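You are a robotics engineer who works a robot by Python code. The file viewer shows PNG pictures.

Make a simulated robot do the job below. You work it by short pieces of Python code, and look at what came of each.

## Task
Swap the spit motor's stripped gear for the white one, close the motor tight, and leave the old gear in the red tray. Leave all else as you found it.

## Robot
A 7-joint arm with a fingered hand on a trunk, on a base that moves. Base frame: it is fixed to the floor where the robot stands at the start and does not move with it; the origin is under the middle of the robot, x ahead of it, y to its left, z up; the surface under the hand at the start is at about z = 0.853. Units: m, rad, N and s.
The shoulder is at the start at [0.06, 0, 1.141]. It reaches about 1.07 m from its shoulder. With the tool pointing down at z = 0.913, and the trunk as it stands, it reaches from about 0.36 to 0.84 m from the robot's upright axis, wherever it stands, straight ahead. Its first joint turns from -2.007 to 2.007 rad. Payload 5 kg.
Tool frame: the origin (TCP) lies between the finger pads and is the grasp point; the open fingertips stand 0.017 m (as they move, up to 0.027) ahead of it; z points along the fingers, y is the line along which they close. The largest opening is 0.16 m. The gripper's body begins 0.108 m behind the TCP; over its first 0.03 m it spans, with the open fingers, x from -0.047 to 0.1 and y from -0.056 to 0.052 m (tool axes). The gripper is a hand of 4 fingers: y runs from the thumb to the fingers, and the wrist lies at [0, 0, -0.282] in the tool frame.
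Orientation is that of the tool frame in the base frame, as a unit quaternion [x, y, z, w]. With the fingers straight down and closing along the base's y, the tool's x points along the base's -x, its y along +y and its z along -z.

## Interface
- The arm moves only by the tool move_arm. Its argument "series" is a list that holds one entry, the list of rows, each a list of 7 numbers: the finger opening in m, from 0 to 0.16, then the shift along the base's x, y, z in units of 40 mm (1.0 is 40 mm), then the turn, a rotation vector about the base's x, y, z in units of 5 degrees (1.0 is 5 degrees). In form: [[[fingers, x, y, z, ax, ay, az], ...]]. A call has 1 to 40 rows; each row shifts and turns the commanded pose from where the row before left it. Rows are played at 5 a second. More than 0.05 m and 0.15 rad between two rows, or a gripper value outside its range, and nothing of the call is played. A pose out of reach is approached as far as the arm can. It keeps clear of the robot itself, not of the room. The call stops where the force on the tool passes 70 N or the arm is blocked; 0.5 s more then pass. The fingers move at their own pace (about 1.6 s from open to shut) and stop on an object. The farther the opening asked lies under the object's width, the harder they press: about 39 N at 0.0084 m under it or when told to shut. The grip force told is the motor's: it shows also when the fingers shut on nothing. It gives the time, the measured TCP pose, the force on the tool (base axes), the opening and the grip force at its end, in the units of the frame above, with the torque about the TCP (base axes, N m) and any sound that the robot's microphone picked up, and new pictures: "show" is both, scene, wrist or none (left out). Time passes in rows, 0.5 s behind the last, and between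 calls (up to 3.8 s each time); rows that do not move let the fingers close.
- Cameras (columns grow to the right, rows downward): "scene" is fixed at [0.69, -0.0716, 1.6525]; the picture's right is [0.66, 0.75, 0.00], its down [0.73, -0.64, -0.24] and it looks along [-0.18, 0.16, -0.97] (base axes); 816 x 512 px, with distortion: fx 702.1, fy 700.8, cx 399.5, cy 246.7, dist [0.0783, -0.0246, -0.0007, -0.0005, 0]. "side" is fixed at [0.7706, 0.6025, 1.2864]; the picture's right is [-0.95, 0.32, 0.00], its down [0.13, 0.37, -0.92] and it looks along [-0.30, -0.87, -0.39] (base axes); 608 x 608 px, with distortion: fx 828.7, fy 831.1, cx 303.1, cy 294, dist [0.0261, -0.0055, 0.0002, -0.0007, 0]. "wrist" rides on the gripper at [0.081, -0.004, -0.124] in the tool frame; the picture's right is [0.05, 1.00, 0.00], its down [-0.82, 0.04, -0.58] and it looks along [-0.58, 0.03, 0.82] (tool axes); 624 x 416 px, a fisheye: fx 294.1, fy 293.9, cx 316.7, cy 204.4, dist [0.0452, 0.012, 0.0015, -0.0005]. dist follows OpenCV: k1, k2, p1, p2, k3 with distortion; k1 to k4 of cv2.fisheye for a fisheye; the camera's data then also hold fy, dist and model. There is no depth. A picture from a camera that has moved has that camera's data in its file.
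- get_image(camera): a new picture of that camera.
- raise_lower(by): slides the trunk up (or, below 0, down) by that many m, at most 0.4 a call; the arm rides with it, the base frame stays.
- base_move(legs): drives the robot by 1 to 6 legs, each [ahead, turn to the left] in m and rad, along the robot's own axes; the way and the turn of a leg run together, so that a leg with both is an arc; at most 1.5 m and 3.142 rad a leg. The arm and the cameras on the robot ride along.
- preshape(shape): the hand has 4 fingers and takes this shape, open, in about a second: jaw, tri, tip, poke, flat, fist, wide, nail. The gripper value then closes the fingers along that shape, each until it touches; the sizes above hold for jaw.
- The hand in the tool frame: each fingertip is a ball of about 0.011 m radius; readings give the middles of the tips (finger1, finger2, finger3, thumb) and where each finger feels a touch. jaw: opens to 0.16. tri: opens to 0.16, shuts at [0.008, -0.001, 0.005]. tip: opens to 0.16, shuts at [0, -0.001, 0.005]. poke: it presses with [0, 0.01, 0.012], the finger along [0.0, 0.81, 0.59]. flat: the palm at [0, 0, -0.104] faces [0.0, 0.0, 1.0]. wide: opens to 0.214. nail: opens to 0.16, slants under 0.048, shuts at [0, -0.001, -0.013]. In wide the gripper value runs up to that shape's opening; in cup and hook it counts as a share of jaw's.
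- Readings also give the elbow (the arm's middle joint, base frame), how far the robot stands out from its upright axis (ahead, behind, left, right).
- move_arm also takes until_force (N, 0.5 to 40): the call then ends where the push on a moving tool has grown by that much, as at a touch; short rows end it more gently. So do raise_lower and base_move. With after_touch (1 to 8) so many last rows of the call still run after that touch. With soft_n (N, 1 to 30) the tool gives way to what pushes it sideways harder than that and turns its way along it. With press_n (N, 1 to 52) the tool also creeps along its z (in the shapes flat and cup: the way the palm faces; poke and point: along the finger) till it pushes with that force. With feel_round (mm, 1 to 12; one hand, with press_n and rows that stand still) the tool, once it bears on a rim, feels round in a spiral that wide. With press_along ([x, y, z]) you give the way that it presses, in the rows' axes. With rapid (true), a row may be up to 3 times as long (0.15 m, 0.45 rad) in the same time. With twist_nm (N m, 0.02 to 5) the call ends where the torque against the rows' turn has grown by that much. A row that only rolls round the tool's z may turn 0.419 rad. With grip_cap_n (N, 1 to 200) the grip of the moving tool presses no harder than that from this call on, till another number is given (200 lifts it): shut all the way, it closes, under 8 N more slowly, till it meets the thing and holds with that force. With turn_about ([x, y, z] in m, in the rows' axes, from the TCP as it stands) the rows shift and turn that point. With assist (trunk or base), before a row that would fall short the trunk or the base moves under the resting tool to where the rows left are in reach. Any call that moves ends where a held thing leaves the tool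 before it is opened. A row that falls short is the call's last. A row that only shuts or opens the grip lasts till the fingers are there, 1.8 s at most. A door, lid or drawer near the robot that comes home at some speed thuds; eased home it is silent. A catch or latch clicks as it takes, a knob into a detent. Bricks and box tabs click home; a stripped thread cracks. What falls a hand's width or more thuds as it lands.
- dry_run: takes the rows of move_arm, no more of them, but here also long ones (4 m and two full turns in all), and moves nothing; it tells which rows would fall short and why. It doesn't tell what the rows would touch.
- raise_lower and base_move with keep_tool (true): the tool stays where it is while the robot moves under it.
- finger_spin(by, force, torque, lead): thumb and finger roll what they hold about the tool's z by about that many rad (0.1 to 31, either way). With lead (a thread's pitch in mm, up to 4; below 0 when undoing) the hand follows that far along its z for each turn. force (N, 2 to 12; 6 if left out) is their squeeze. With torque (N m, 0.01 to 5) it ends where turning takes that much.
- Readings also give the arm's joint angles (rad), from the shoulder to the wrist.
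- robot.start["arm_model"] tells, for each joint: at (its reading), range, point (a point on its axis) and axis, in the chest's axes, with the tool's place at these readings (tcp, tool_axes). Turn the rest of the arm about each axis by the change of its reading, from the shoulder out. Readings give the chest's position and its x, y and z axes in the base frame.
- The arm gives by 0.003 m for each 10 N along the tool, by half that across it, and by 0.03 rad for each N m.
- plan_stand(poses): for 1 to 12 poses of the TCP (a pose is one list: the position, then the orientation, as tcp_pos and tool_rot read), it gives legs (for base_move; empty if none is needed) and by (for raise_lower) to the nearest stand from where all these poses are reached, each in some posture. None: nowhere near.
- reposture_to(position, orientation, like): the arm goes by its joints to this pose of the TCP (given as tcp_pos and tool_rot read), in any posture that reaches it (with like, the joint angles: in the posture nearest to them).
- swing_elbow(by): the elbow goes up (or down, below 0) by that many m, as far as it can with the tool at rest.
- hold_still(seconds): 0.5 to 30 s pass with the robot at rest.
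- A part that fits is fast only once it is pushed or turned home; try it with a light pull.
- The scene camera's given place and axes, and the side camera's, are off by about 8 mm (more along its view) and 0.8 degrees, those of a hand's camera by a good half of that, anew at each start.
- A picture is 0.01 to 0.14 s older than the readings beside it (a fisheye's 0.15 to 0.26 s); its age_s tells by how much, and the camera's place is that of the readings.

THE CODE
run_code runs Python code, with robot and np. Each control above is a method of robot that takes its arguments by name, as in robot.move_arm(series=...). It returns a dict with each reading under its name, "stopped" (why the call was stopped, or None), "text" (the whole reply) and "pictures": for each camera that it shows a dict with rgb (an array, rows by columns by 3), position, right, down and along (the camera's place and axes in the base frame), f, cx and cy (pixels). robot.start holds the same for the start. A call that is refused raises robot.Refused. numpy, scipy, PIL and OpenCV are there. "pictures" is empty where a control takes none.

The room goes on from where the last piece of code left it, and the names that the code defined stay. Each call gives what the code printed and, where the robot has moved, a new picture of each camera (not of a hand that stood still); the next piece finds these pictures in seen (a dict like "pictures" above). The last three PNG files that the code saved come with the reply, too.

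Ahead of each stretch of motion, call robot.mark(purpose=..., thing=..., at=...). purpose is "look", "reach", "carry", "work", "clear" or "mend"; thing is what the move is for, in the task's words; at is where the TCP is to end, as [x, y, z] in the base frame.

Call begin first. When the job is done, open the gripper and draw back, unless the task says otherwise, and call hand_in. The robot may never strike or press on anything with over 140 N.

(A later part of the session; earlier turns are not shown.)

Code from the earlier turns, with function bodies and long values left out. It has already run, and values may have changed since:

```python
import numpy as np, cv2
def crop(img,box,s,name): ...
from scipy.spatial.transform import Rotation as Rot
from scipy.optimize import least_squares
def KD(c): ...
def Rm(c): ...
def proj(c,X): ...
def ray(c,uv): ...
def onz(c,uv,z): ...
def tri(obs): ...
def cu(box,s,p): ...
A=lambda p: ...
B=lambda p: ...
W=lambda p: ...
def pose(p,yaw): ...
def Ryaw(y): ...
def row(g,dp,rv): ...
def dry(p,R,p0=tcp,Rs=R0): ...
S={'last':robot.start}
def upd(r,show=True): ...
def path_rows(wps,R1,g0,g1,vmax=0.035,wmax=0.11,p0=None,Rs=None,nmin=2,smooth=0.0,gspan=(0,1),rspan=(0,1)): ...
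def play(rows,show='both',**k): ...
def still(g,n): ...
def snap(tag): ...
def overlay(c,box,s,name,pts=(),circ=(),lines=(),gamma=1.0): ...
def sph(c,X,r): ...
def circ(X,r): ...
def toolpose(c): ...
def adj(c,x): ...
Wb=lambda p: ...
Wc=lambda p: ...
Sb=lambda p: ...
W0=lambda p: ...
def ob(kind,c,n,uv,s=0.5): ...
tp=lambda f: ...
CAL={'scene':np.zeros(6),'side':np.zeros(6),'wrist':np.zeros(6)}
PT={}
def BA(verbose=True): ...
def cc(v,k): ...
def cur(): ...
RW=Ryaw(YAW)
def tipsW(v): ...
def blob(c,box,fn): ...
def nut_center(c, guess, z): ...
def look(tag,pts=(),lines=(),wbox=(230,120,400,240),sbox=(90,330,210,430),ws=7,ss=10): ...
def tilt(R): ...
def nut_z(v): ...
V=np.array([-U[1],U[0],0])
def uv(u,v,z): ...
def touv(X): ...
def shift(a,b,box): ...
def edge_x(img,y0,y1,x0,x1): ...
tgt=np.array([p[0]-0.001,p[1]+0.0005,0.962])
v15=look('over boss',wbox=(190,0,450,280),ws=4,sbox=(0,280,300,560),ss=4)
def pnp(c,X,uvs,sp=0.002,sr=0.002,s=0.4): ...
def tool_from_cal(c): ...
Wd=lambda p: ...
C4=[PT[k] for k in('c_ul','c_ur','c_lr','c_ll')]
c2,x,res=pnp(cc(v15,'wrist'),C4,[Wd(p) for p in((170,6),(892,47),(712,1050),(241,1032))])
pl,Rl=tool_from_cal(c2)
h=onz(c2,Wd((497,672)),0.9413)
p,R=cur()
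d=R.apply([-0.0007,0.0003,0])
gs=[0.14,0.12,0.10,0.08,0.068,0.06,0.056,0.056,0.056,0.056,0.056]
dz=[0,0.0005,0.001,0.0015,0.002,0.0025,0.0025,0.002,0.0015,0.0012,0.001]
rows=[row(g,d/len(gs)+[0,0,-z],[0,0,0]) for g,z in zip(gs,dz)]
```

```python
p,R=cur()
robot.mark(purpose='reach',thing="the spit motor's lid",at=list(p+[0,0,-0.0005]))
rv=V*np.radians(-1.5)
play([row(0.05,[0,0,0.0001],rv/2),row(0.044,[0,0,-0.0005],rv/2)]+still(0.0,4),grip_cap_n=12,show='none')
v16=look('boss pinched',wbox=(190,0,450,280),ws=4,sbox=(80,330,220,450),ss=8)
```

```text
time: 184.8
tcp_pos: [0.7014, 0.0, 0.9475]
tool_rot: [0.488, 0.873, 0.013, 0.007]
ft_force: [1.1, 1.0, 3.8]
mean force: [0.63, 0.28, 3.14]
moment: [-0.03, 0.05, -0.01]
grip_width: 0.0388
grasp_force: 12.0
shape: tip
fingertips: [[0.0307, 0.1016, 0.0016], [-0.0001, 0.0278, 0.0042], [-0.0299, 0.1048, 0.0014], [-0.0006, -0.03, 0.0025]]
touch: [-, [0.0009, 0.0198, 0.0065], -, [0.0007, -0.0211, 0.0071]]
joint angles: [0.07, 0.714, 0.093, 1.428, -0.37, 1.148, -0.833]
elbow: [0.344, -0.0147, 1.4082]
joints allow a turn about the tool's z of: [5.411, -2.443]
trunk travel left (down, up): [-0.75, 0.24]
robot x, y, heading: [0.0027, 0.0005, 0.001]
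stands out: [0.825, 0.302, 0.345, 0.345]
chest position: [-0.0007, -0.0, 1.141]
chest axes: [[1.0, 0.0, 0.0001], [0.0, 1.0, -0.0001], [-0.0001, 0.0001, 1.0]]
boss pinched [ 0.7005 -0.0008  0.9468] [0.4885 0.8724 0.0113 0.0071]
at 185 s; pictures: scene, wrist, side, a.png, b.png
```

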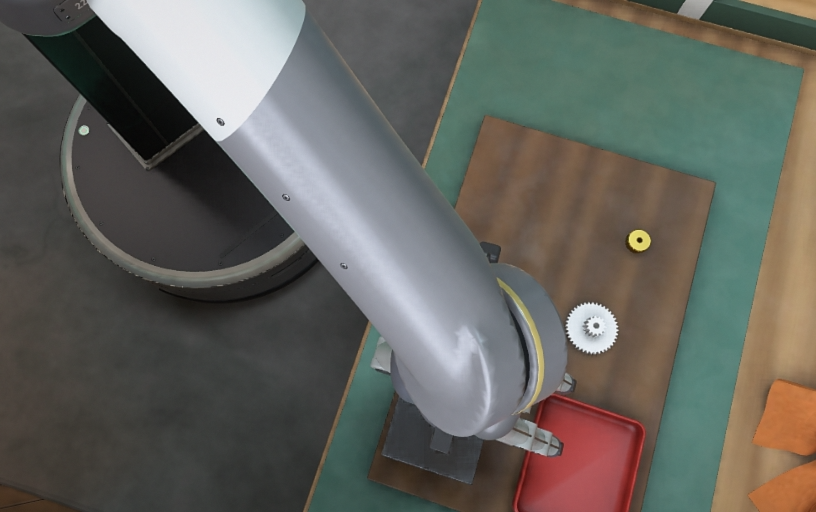

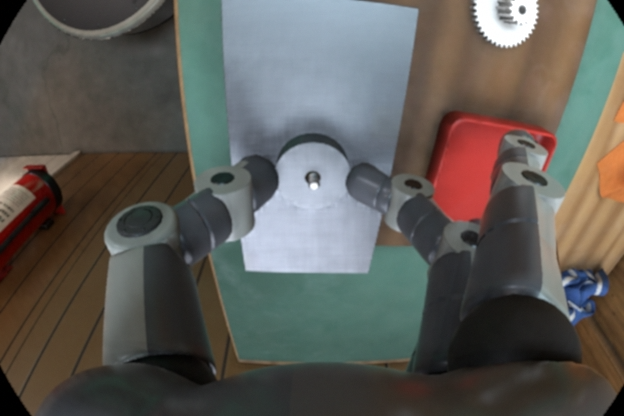

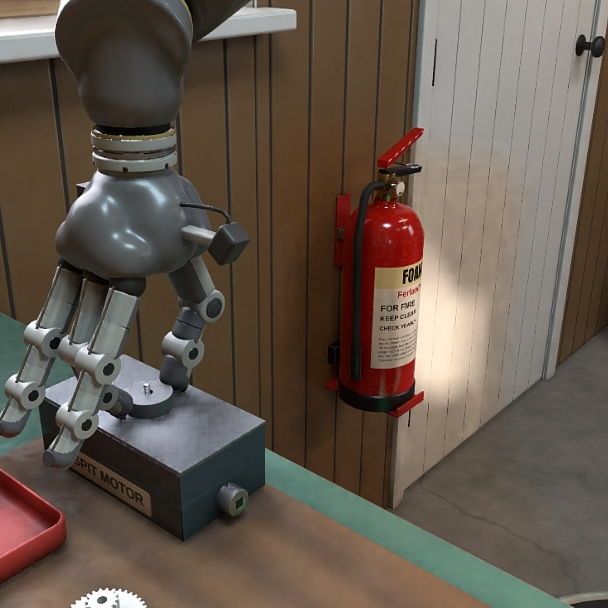

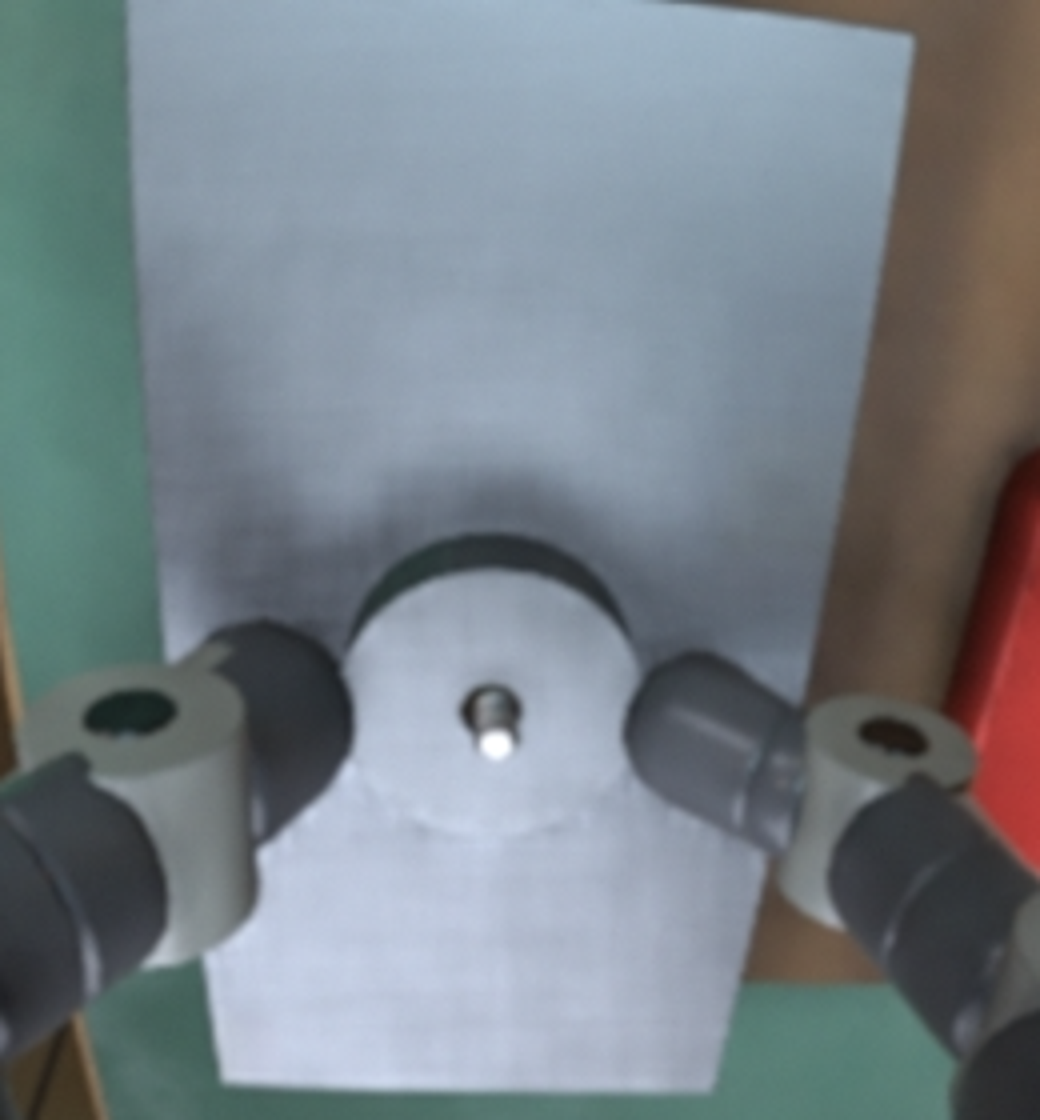

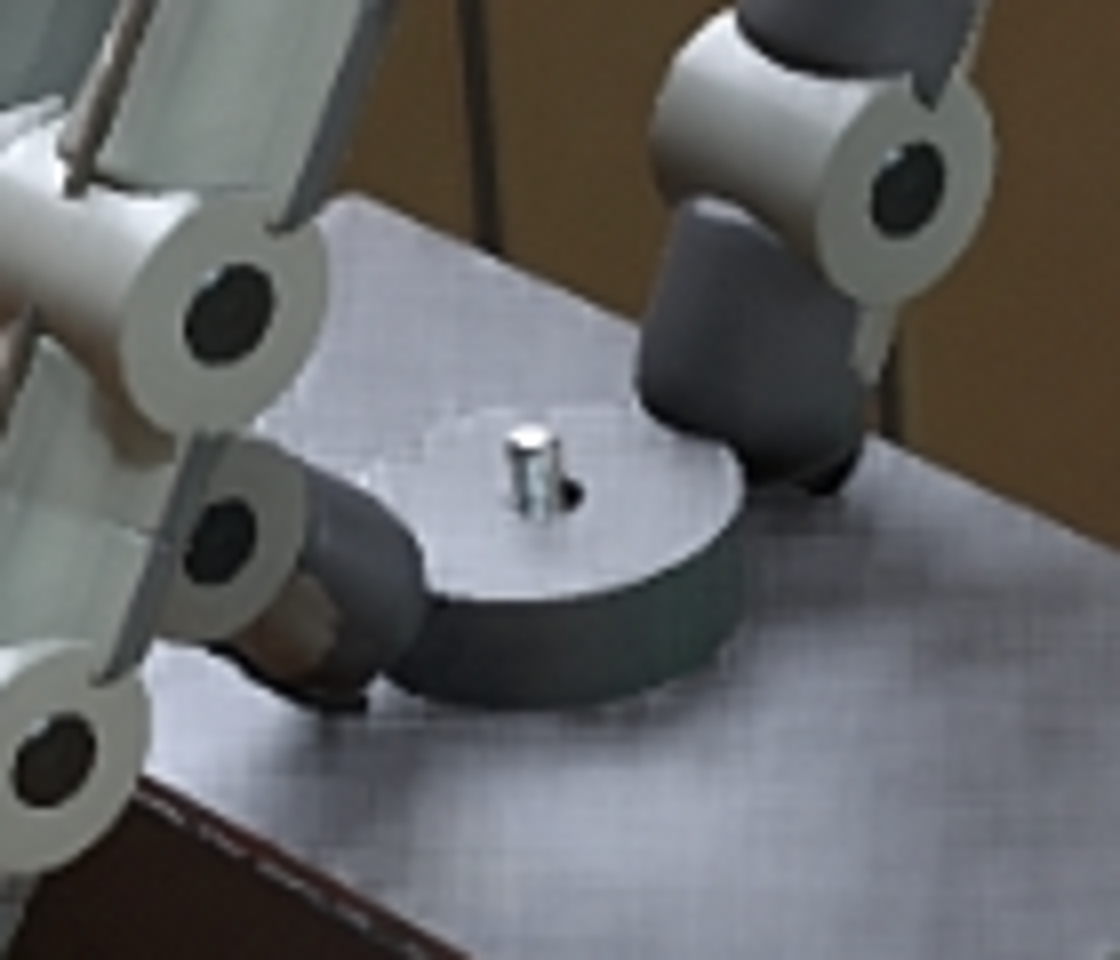

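```python
p,R=cur()
robot.mark(purpose='mend',thing="the spit motor's lid",at=list(p+[0,0,-0.002]))
play([row(0.043,[0,0,0],[0,0,0]),row(0.043,[0,0,-0.001],[0,0,0]),row(0.043,[0,0,-0.0012],[0,0,0])]+still(0.0,4),grip_cap_n=9,show='none')
v17=look('boss pinched 2',wbox=(190,0,450,280),ws=4,sbox=(80,330,220,450),ss=8)
```

```text
time: 186.9
tcp_pos: [0.7012, -0.0002, 0.9474]
tool_rot: [0.488, 0.873, 0.01, 0.006]
ft_force: [0.9, 0.1, 5.1]
mean force: [0.62, 0.36, 4.43]
moment: [-0.11, 0.17, -0.01]
grip_width: 0.0387
grasp_force: 8.7
shape: tip
fingertips: [[0.0295, 0.106, -0.0013], [-0.0003, 0.0282, 0.0053], [-0.0303, 0.1054, -0.0008], [-0.0006, -0.03, 0.0025]]
touch: [-, [0.0, 0.0196, 0.006], -, [0.0005, -0.0257, 0.011]]
joint angles: [0.068, 0.716, 0.091, 1.424, -0.372, 1.152, -0.833]
elbow: [0.344, -0.0147, 1.4082]
joints allow a turn about the tool's z of: [5.411, -2.443]
trunk travel left (down, up): [-0.75, 0.24]
robot x, y, heading: [0.0027, 0.0005, 0.001]
stands out: [0.826, 0.302, 0.345, 0.345]
chest position: [-0.0008, -0.0, 1.141]
chest axes: [[1.0, 0.0, 0.0002], [0.0, 1.0, -0.0001], [-0.0002, 0.0001, 1.0]]
boss pinched 2 [ 0.7002 -0.0011  0.947 ] [0.489  0.8722 0.0093 0.0063]
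at 187 s; pictures: scene, wrist, side, a.png, b.png
```

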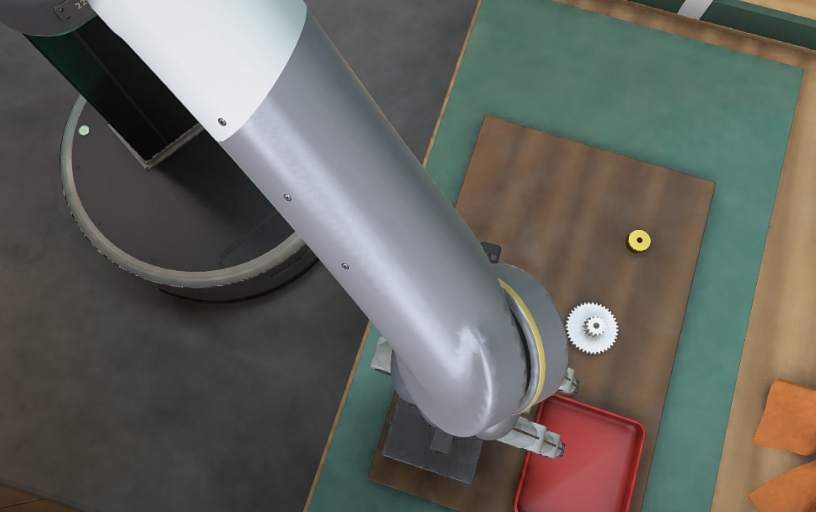

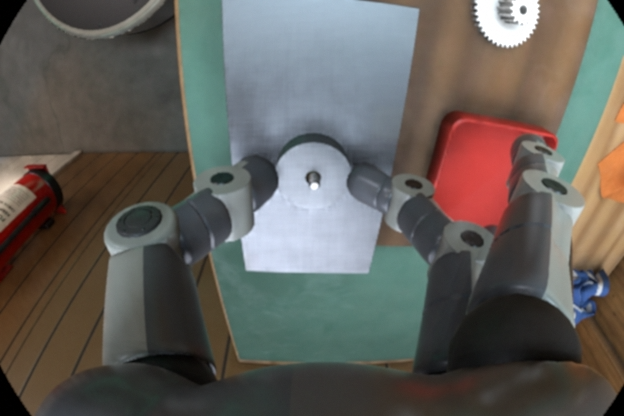

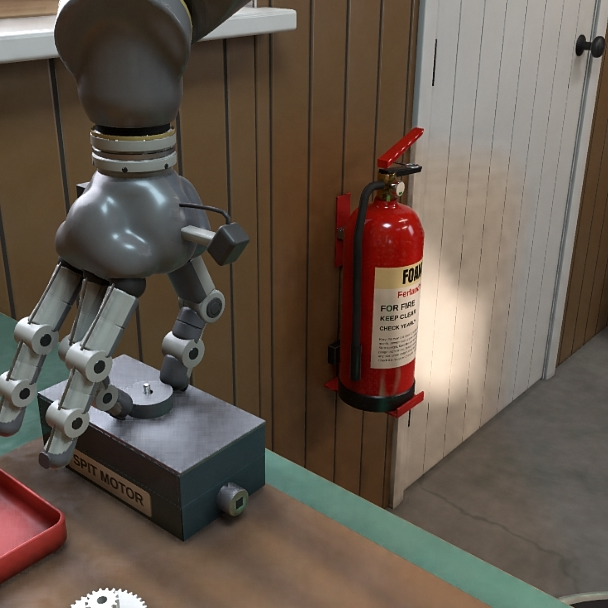

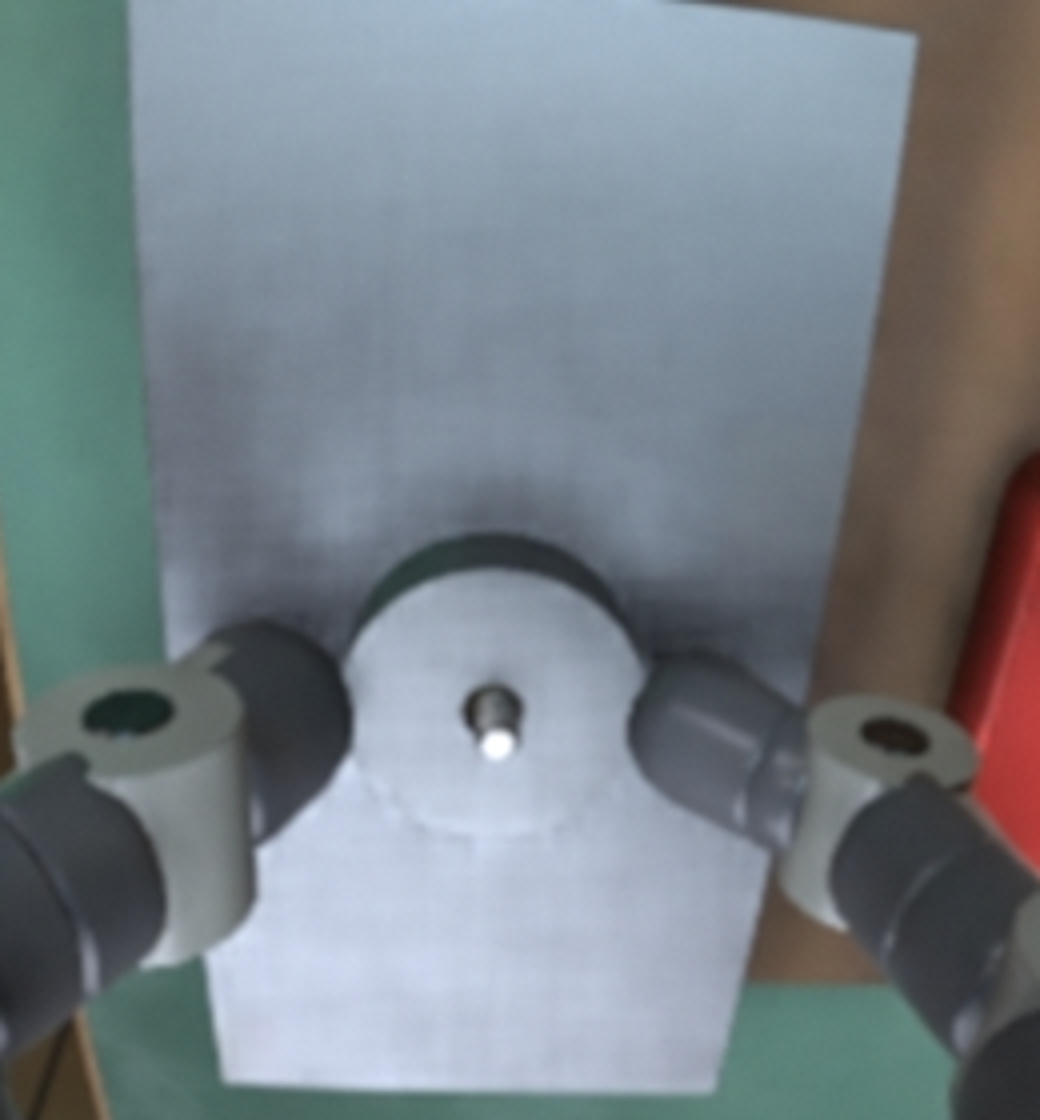

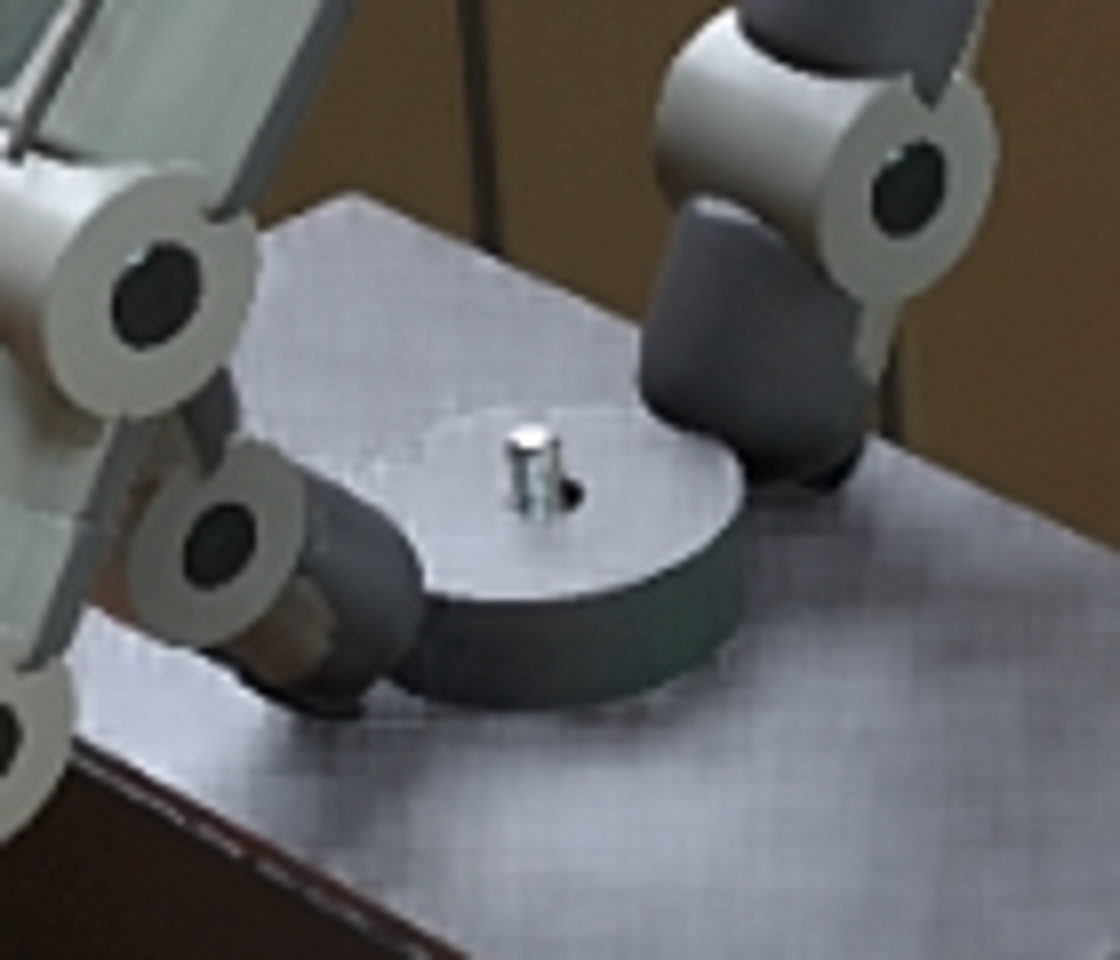

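```python
p,R=cur(); rv=(RW*R.inv()).as_rotvec()
robot.mark(purpose='mend',thing="the spit motor's lid",at=list(p+[0,0,0.012]))
play([row(0.046,[0,0,0.002],rv/3),row(0.06,[0,0,0.006],rv/3),row(0.08,[0,0,0.007],rv/3)],show='none')
upd(robot.preshape(shape='nail'))
gs=[0.14,0.12,0.10,0.08,0.064,0.054,0.048,0.047,0.047,0.047]
play([row(g,[0,0,0],[0,0,0]) for g in gs],show='none')
v18=look('nail open',wbox=(190,0,450,280),ws=4,sbox=(80,310,220,440),ss=8)
```

```text
time: 188.0
tcp_pos: [0.7025, -0.0015, 0.96]
tool_rot: [0.488, 0.873, 0.005, 0.001]
ft_force: [-0.1, 0.3, 0.2]
moment: [0.0, -0.02, -0.03]
grip_width: 0.0699
grasp_force: 0.1
shape: tip
fingertips: [[0.0297, 0.1176, -0.0092], [0.0005, 0.0462, 0.0071], [-0.0298, 0.1184, -0.0098], [0.0002, -0.0471, 0.0041]]
joint angles: [0.063, 0.712, 0.089, 1.4, -0.387, 1.206, -0.85]
elbow: [0.3431, -0.0119, 1.4116]
joints allow a turn about the tool's z of: [5.411, -2.443]
trunk travel left (down, up): [-0.75, 0.24]
robot x, y, heading: [0.0027, 0.0005, 0.001]
stands out: [0.837, 0.302, 0.345, 0.345]
chest position: [-0.0005, -0.0, 1.141]
chest axes: [[1.0, 0.0, -0.0001], [0.0, 1.0, -0.0001], [0.0001, 0.0001, 1.0]]
time: 188.9
tcp_pos: [0.7026, -0.0016, 0.9597]
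tool_rot: [0.488, 0.873, 0.006, 0.001]
ft_force: [-0.3, 0.3, 0.0]
moment: [-0.02, 0.02, 0.01]
grip_width: 0.16
grasp_force: 0.0
shape: nail
fingertips: [[0.0297, 0.1176, -0.0092], [0.0006, 0.09, 0.0072], [-0.0306, 0.1222, -0.0123], [-0.0003, -0.0926, 0.0052]]
joint angles: [0.063, 0.712, 0.089, 1.398, -0.389, 1.206, -0.85]
elbow: [0.3431, -0.0119, 1.4116]
trunk travel left (down, up): [-0.75, 0.24]
robot x, y, heading: [0.0027, 0.0005, 0.001]
stands out: [0.84, 0.302, 0.345, 0.345]
chest position: [-0.0005, -0.0, 1.141]
chest axes: [[1.0, 0.0, -0.0001], [0.0, 1.0, -0.0001], [0.0001, 0.0001, 1.0]]
time: 196.2
tcp_pos: [0.7026, -0.0016, 0.9597]
tool_rot: [0.488, 0.873, 0.006, 0.001]
ft_force: [0.0, -0.5, -0.1]
mean force: [0.0, 0.02, -0.02]
moment: [0.01, -0.02, -0.01]
grip_width: 0.0476
grasp_force: 0.1
shape: nail
fingertips: [[0.0303, 0.119, -0.01], [0.0002, 0.0341, -0.0118], [-0.0305, 0.1233, -0.013], [-0.0002, -0.036, -0.0131]]
joint angles: [0.063, 0.712, 0.089, 1.398, -0.389, 1.206, -0.85]
elbow: [0.3431, -0.0119, 1.4116]
joints allow a turn about the tool's z of: [5.411, -2.443]
trunk travel left (down, up): [-0.75, 0.24]
robot x, y, heading: [0.0027, 0.0005, 0.001]
stands out: [0.841, 0.302, 0.345, 0.345]
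chest position: [-0.0005, -0.0, 1.141]
chest axes: [[1.0, 0.0, -0.0001], [0.0, 1.0, -0.0001], [0.0001, 0.0001, 1.0]]
nail open [ 0.7014 -0.0009  0.9588] [0.4883 0.8727 0.0052 0.001 ]
at 196 s; pictures: scene, wrist, side, a.png, b.png
```

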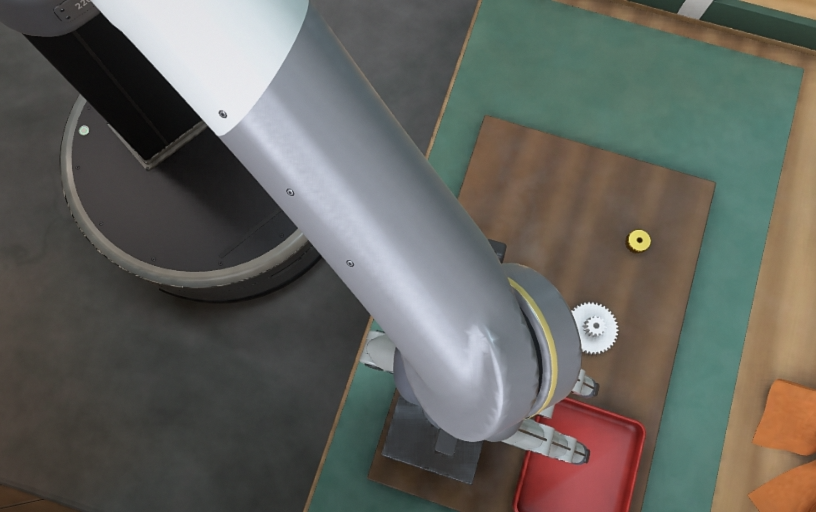

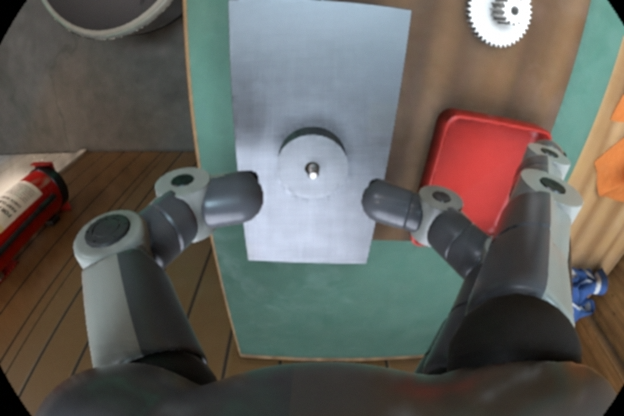

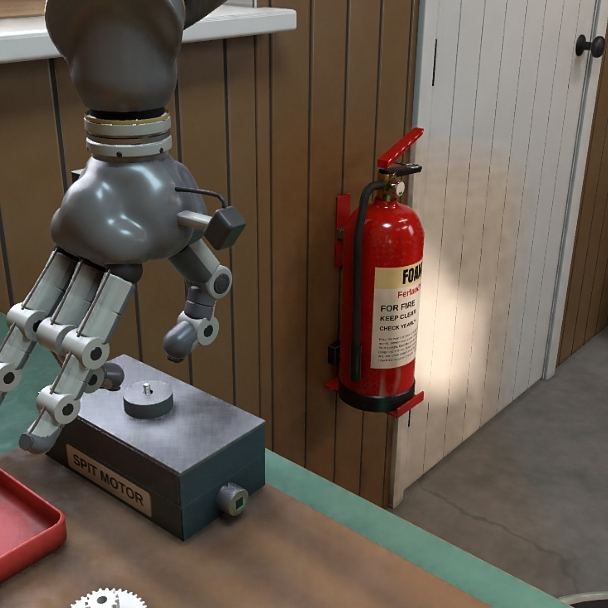

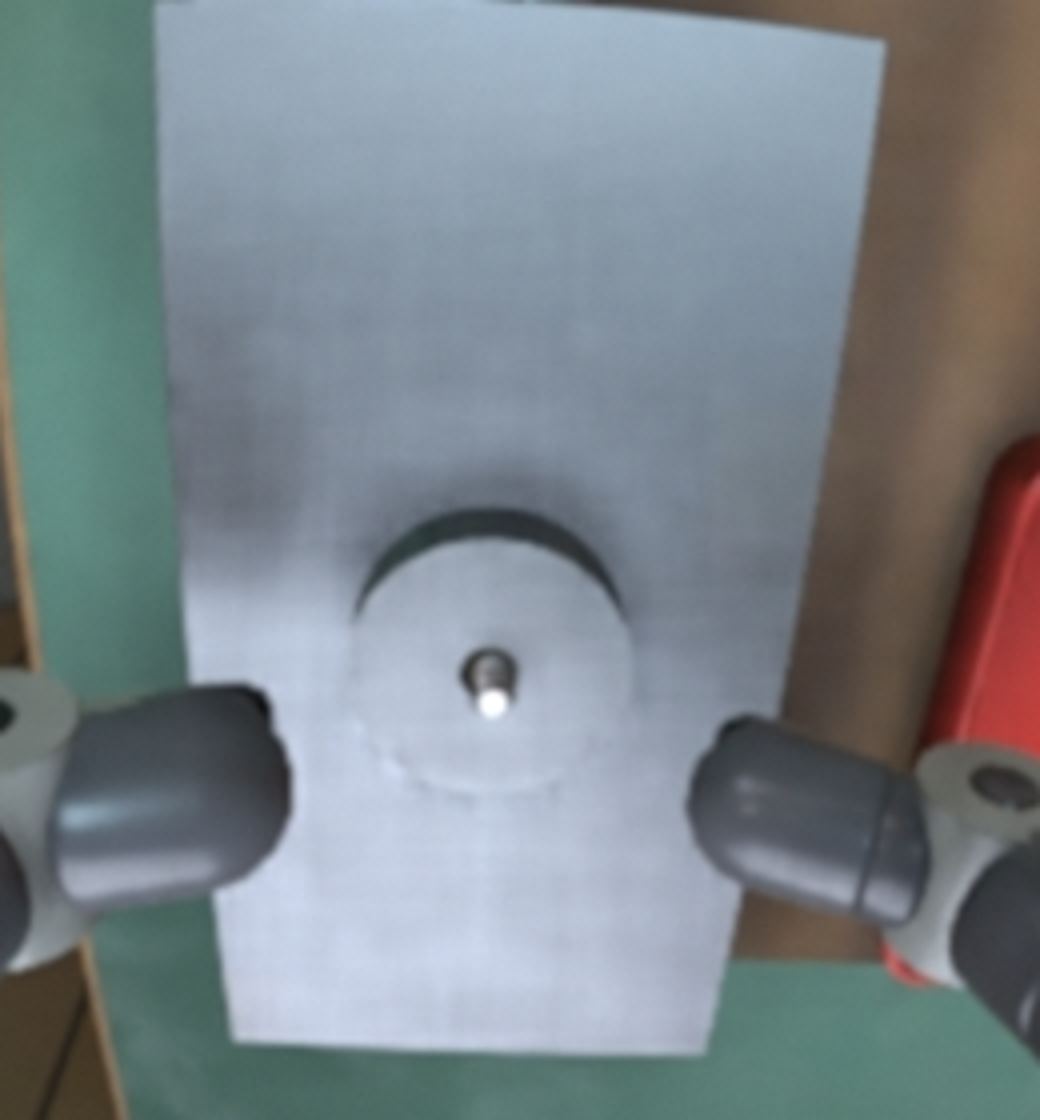

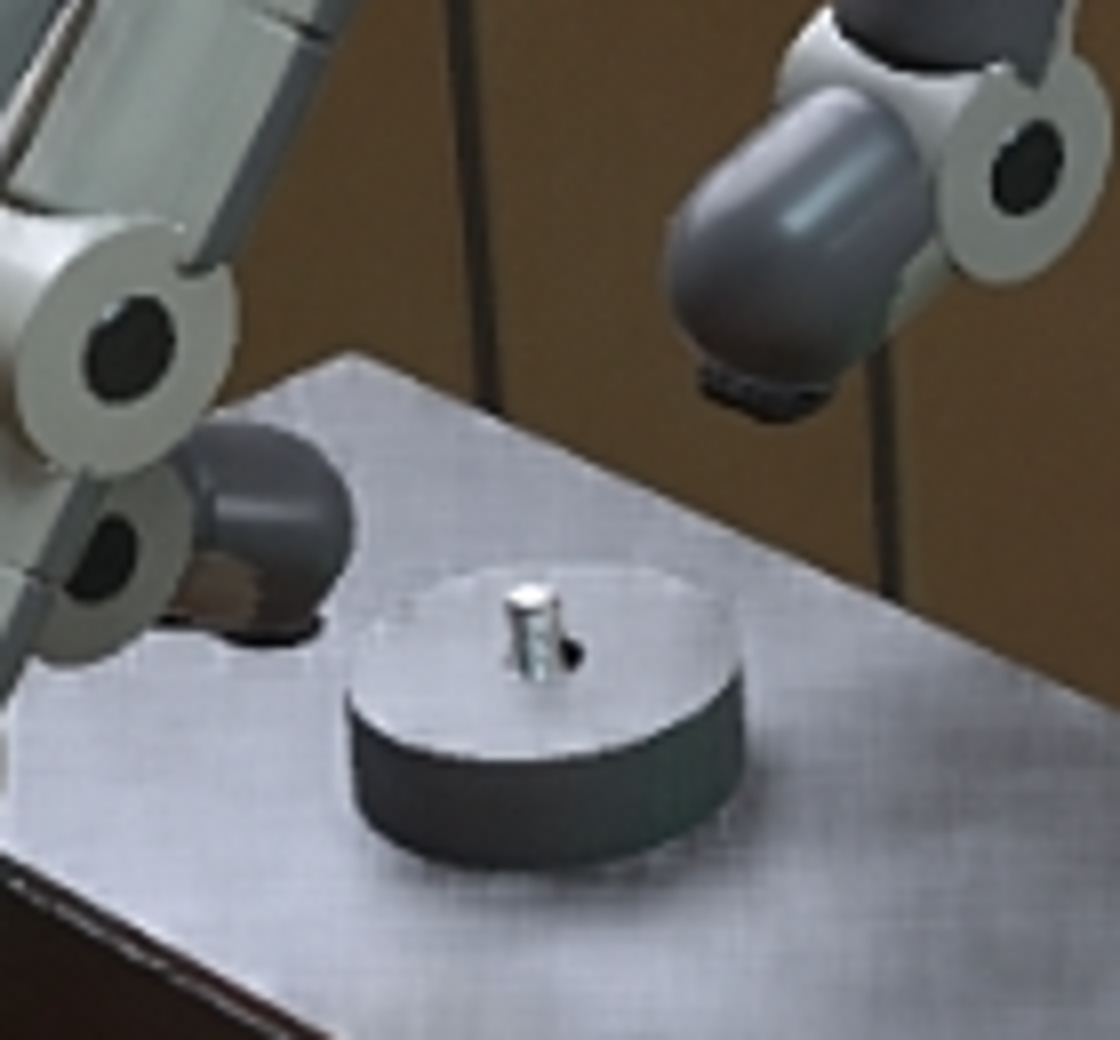

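```python
p,R=cur(); rv=(RW*R.inv()).as_rotvec()
h=onz(cc(v18,'wrist'),Wd((490,675)),0.9403); d=h-v18['p']; d[2]=0; print(d,np.degrees(rv))
robot.mark(purpose='reach',thing="the spit motor's lid",at=[h[0],h[1],0.930])
dz=[0.004,0.005,0.005,0.005,0.004,0.002]+[0.0012]*8
rows=[row(0.047,(d/3 if i<3 else 0)+np.array([0,0,-z]),rv/3 if i<3 else [0,0,0]) for i,z in enumerate(dz)]
play(rows,until_force=2.5,show='none')
v19=look('nails down',wbox=(190,0,450,280),ws=4,sbox=(80,330,220,450),ss=8)
```

```text
[-0.0001 -0.0009  0.    ] [-0.4672  0.3915 -0.0956]
time: 199.7
tcp_pos: [0.7009, -0.001, 0.9289]
tool_rot: [0.489, 0.872, -0.003, -0.002]
ft_force: [-1.4, -1.0, 1.5]
moment: [0.03, -0.04, 0.02]
grip_width: 0.0479
grasp_force: 0.0
shape: nail
fingertips: [[0.0303, 0.119, -0.01], [0.0002, 0.0341, -0.0118], [-0.0306, 0.124, -0.0138], [0.0003, -0.0355, -0.0135]]
touch: [-, [-0.0011, 0.0282, -0.0016], -, -]
joint angles: [0.054, 0.757, 0.08, 1.403, -0.387, 1.159, -0.822]
elbow: [0.3528, -0.0101, 1.392]
joints allow a turn about the tool's z of: [5.411, -2.443]
trunk travel left (down, up): [-0.75, 0.24]
robot x, y, heading: [0.0027, 0.0005, 0.001]
stands out: [0.841, 0.302, 0.345, 0.345]
chest position: [-0.0006, -0.0001, 1.141]
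chest axes: [[1.0, 0.0, 0.0], [0.0, 1.0, 0.0], [0.0, 0.0, 1.0]]
stopped in row 14: the force on the tool changed by as much as was asked; the commanded pose now lies on the row's line, as far along as the tool got
nails down [ 0.7014 -0.0013  0.9274] [ 0.4885  0.8725 -0.0038 -0.0008]
at 200 s; pictures: scene, wrist, side, a.png, b.png
```

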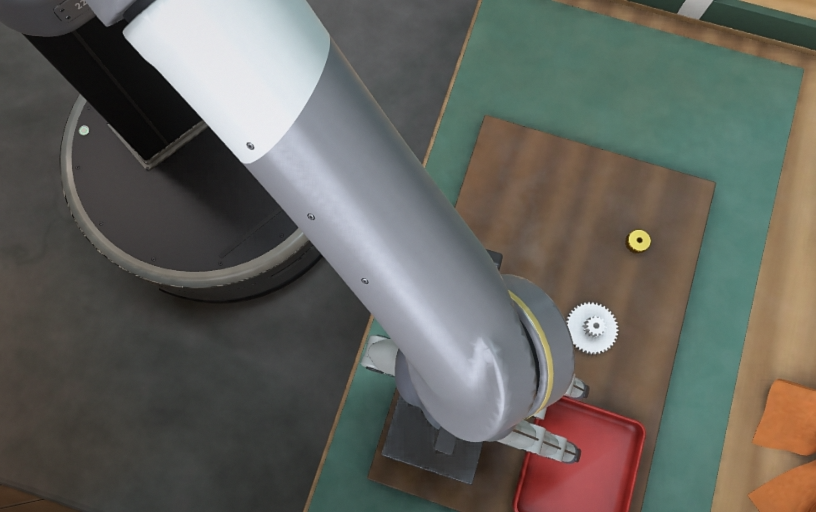

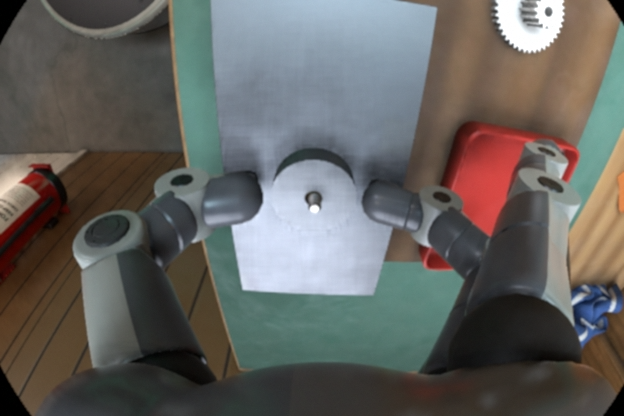

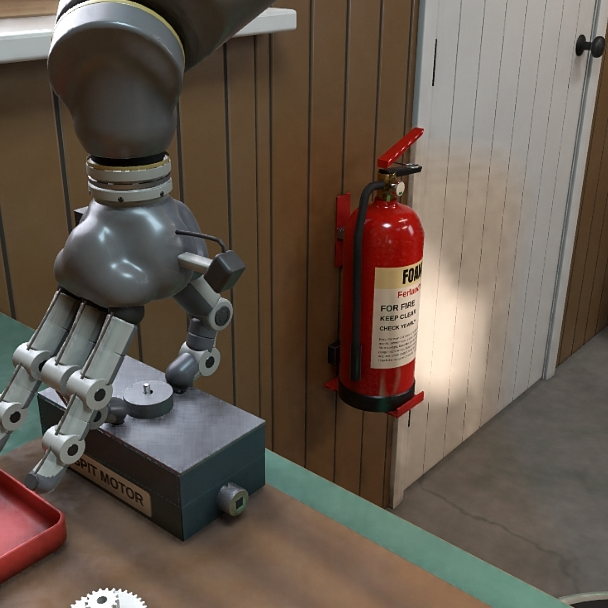

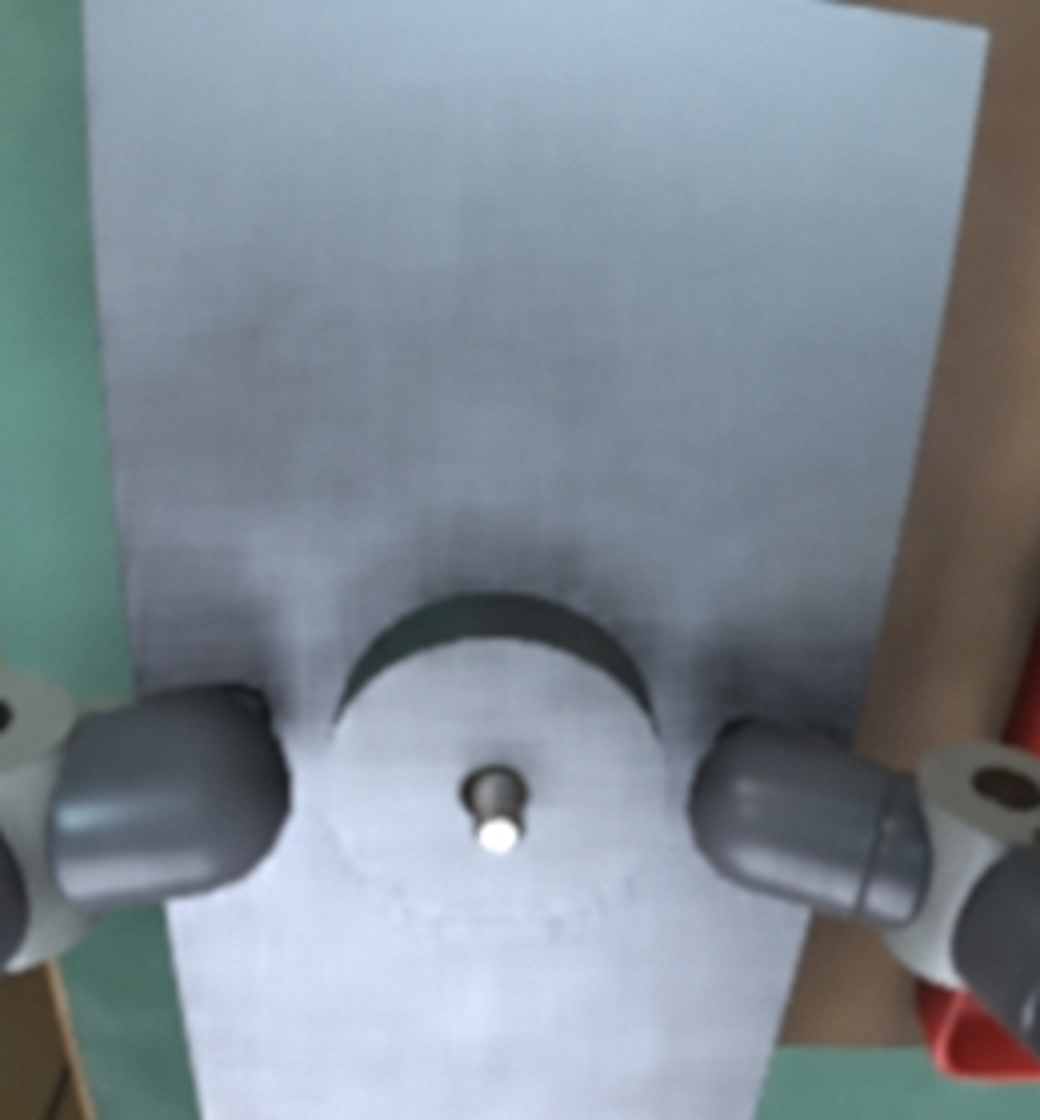

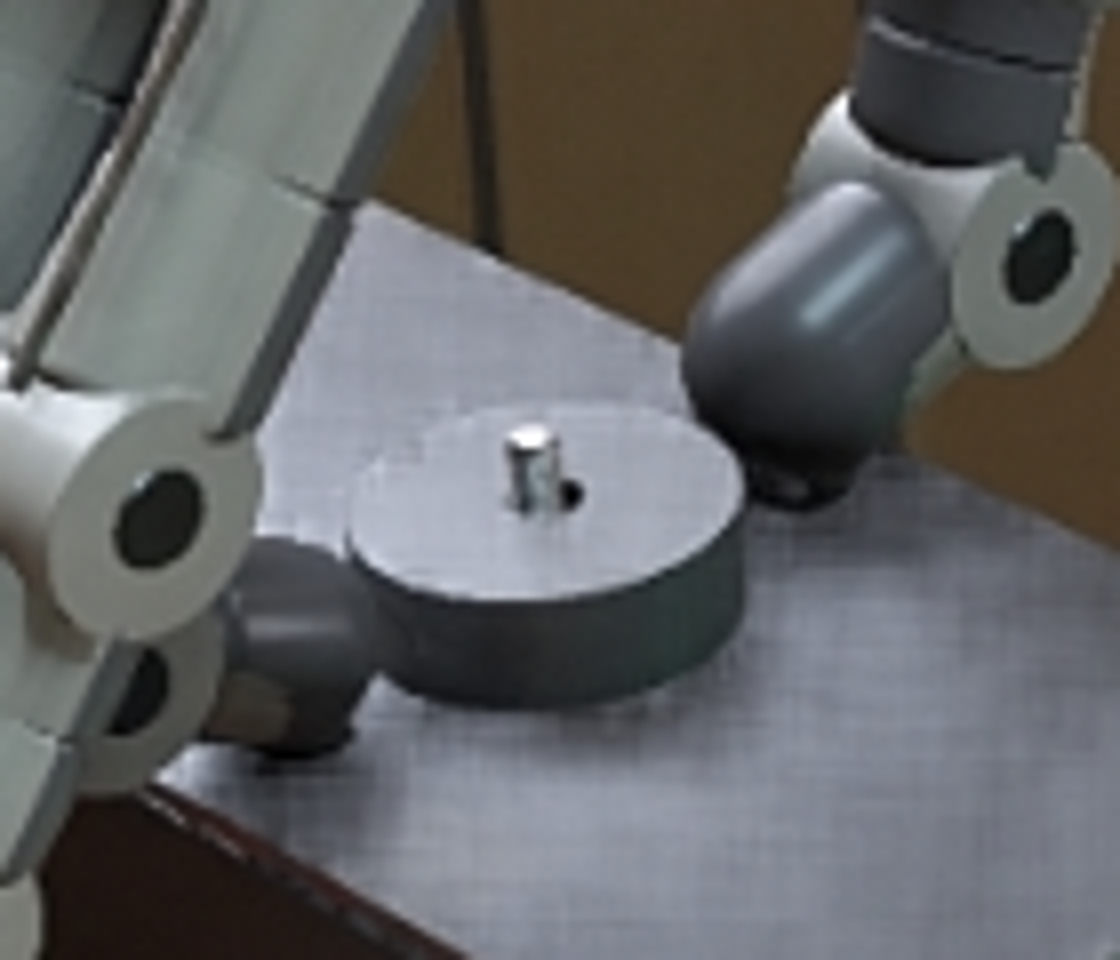

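```python
p,R=cur()
robot.mark(purpose='reach',thing="the spit motor's lid",at=list(p))
play(still(0.0,5),grip_cap_n=10,press_n=3,show='none')
v20=look('boss nail pinch',wbox=(190,0,450,280),ws=4,sbox=(80,330,220,450),ss=8)
```

```text
time: 202.1
tcp_pos: [0.7013, -0.0019, 0.9274]
tool_rot: [0.489, 0.872, -0.003, -0.002]
ft_force: [1.8, 1.0, 3.0]
mean force: [2.66, 1.19, 3.21]
moment: [0.01, -0.01, -0.03]
grip_width: 0.0357
grasp_force: 9.6
shape: nail
fingertips: [[0.0304, 0.1077, -0.0022], [-0.0002, 0.0282, -0.0123], [-0.0302, 0.1058, 0.0001], [-0.0002, -0.0299, -0.0145]]
touch: [-, [0.001, 0.0207, -0.0117], -, [0.0011, -0.0204, -0.0137]]
joint angles: [0.054, 0.759, 0.08, 1.403, -0.387, 1.157, -0.822]
elbow: [0.3551, -0.0123, 1.3939]
joints allow a turn about the tool's z of: [5.411, -2.443]
trunk travel left (down, up): [-0.75, 0.24]
robot x, y, heading: [0.0027, 0.0005, 0.001]
stands out: [0.825, 0.302, 0.345, 0.345]
chest position: [-0.0005, 0.0001, 1.141]
chest axes: [[1.0, 0.0001, -0.0001], [-0.0001, 1.0, -0.0002], [0.0001, 0.0002, 1.0]]
boss nail pinch [ 0.7009 -0.0012  0.9266] [ 0.4895  0.872  -0.0043 -0.0016]
at 202 s; pictures: scene, wrist, side, a.png, b.png
```

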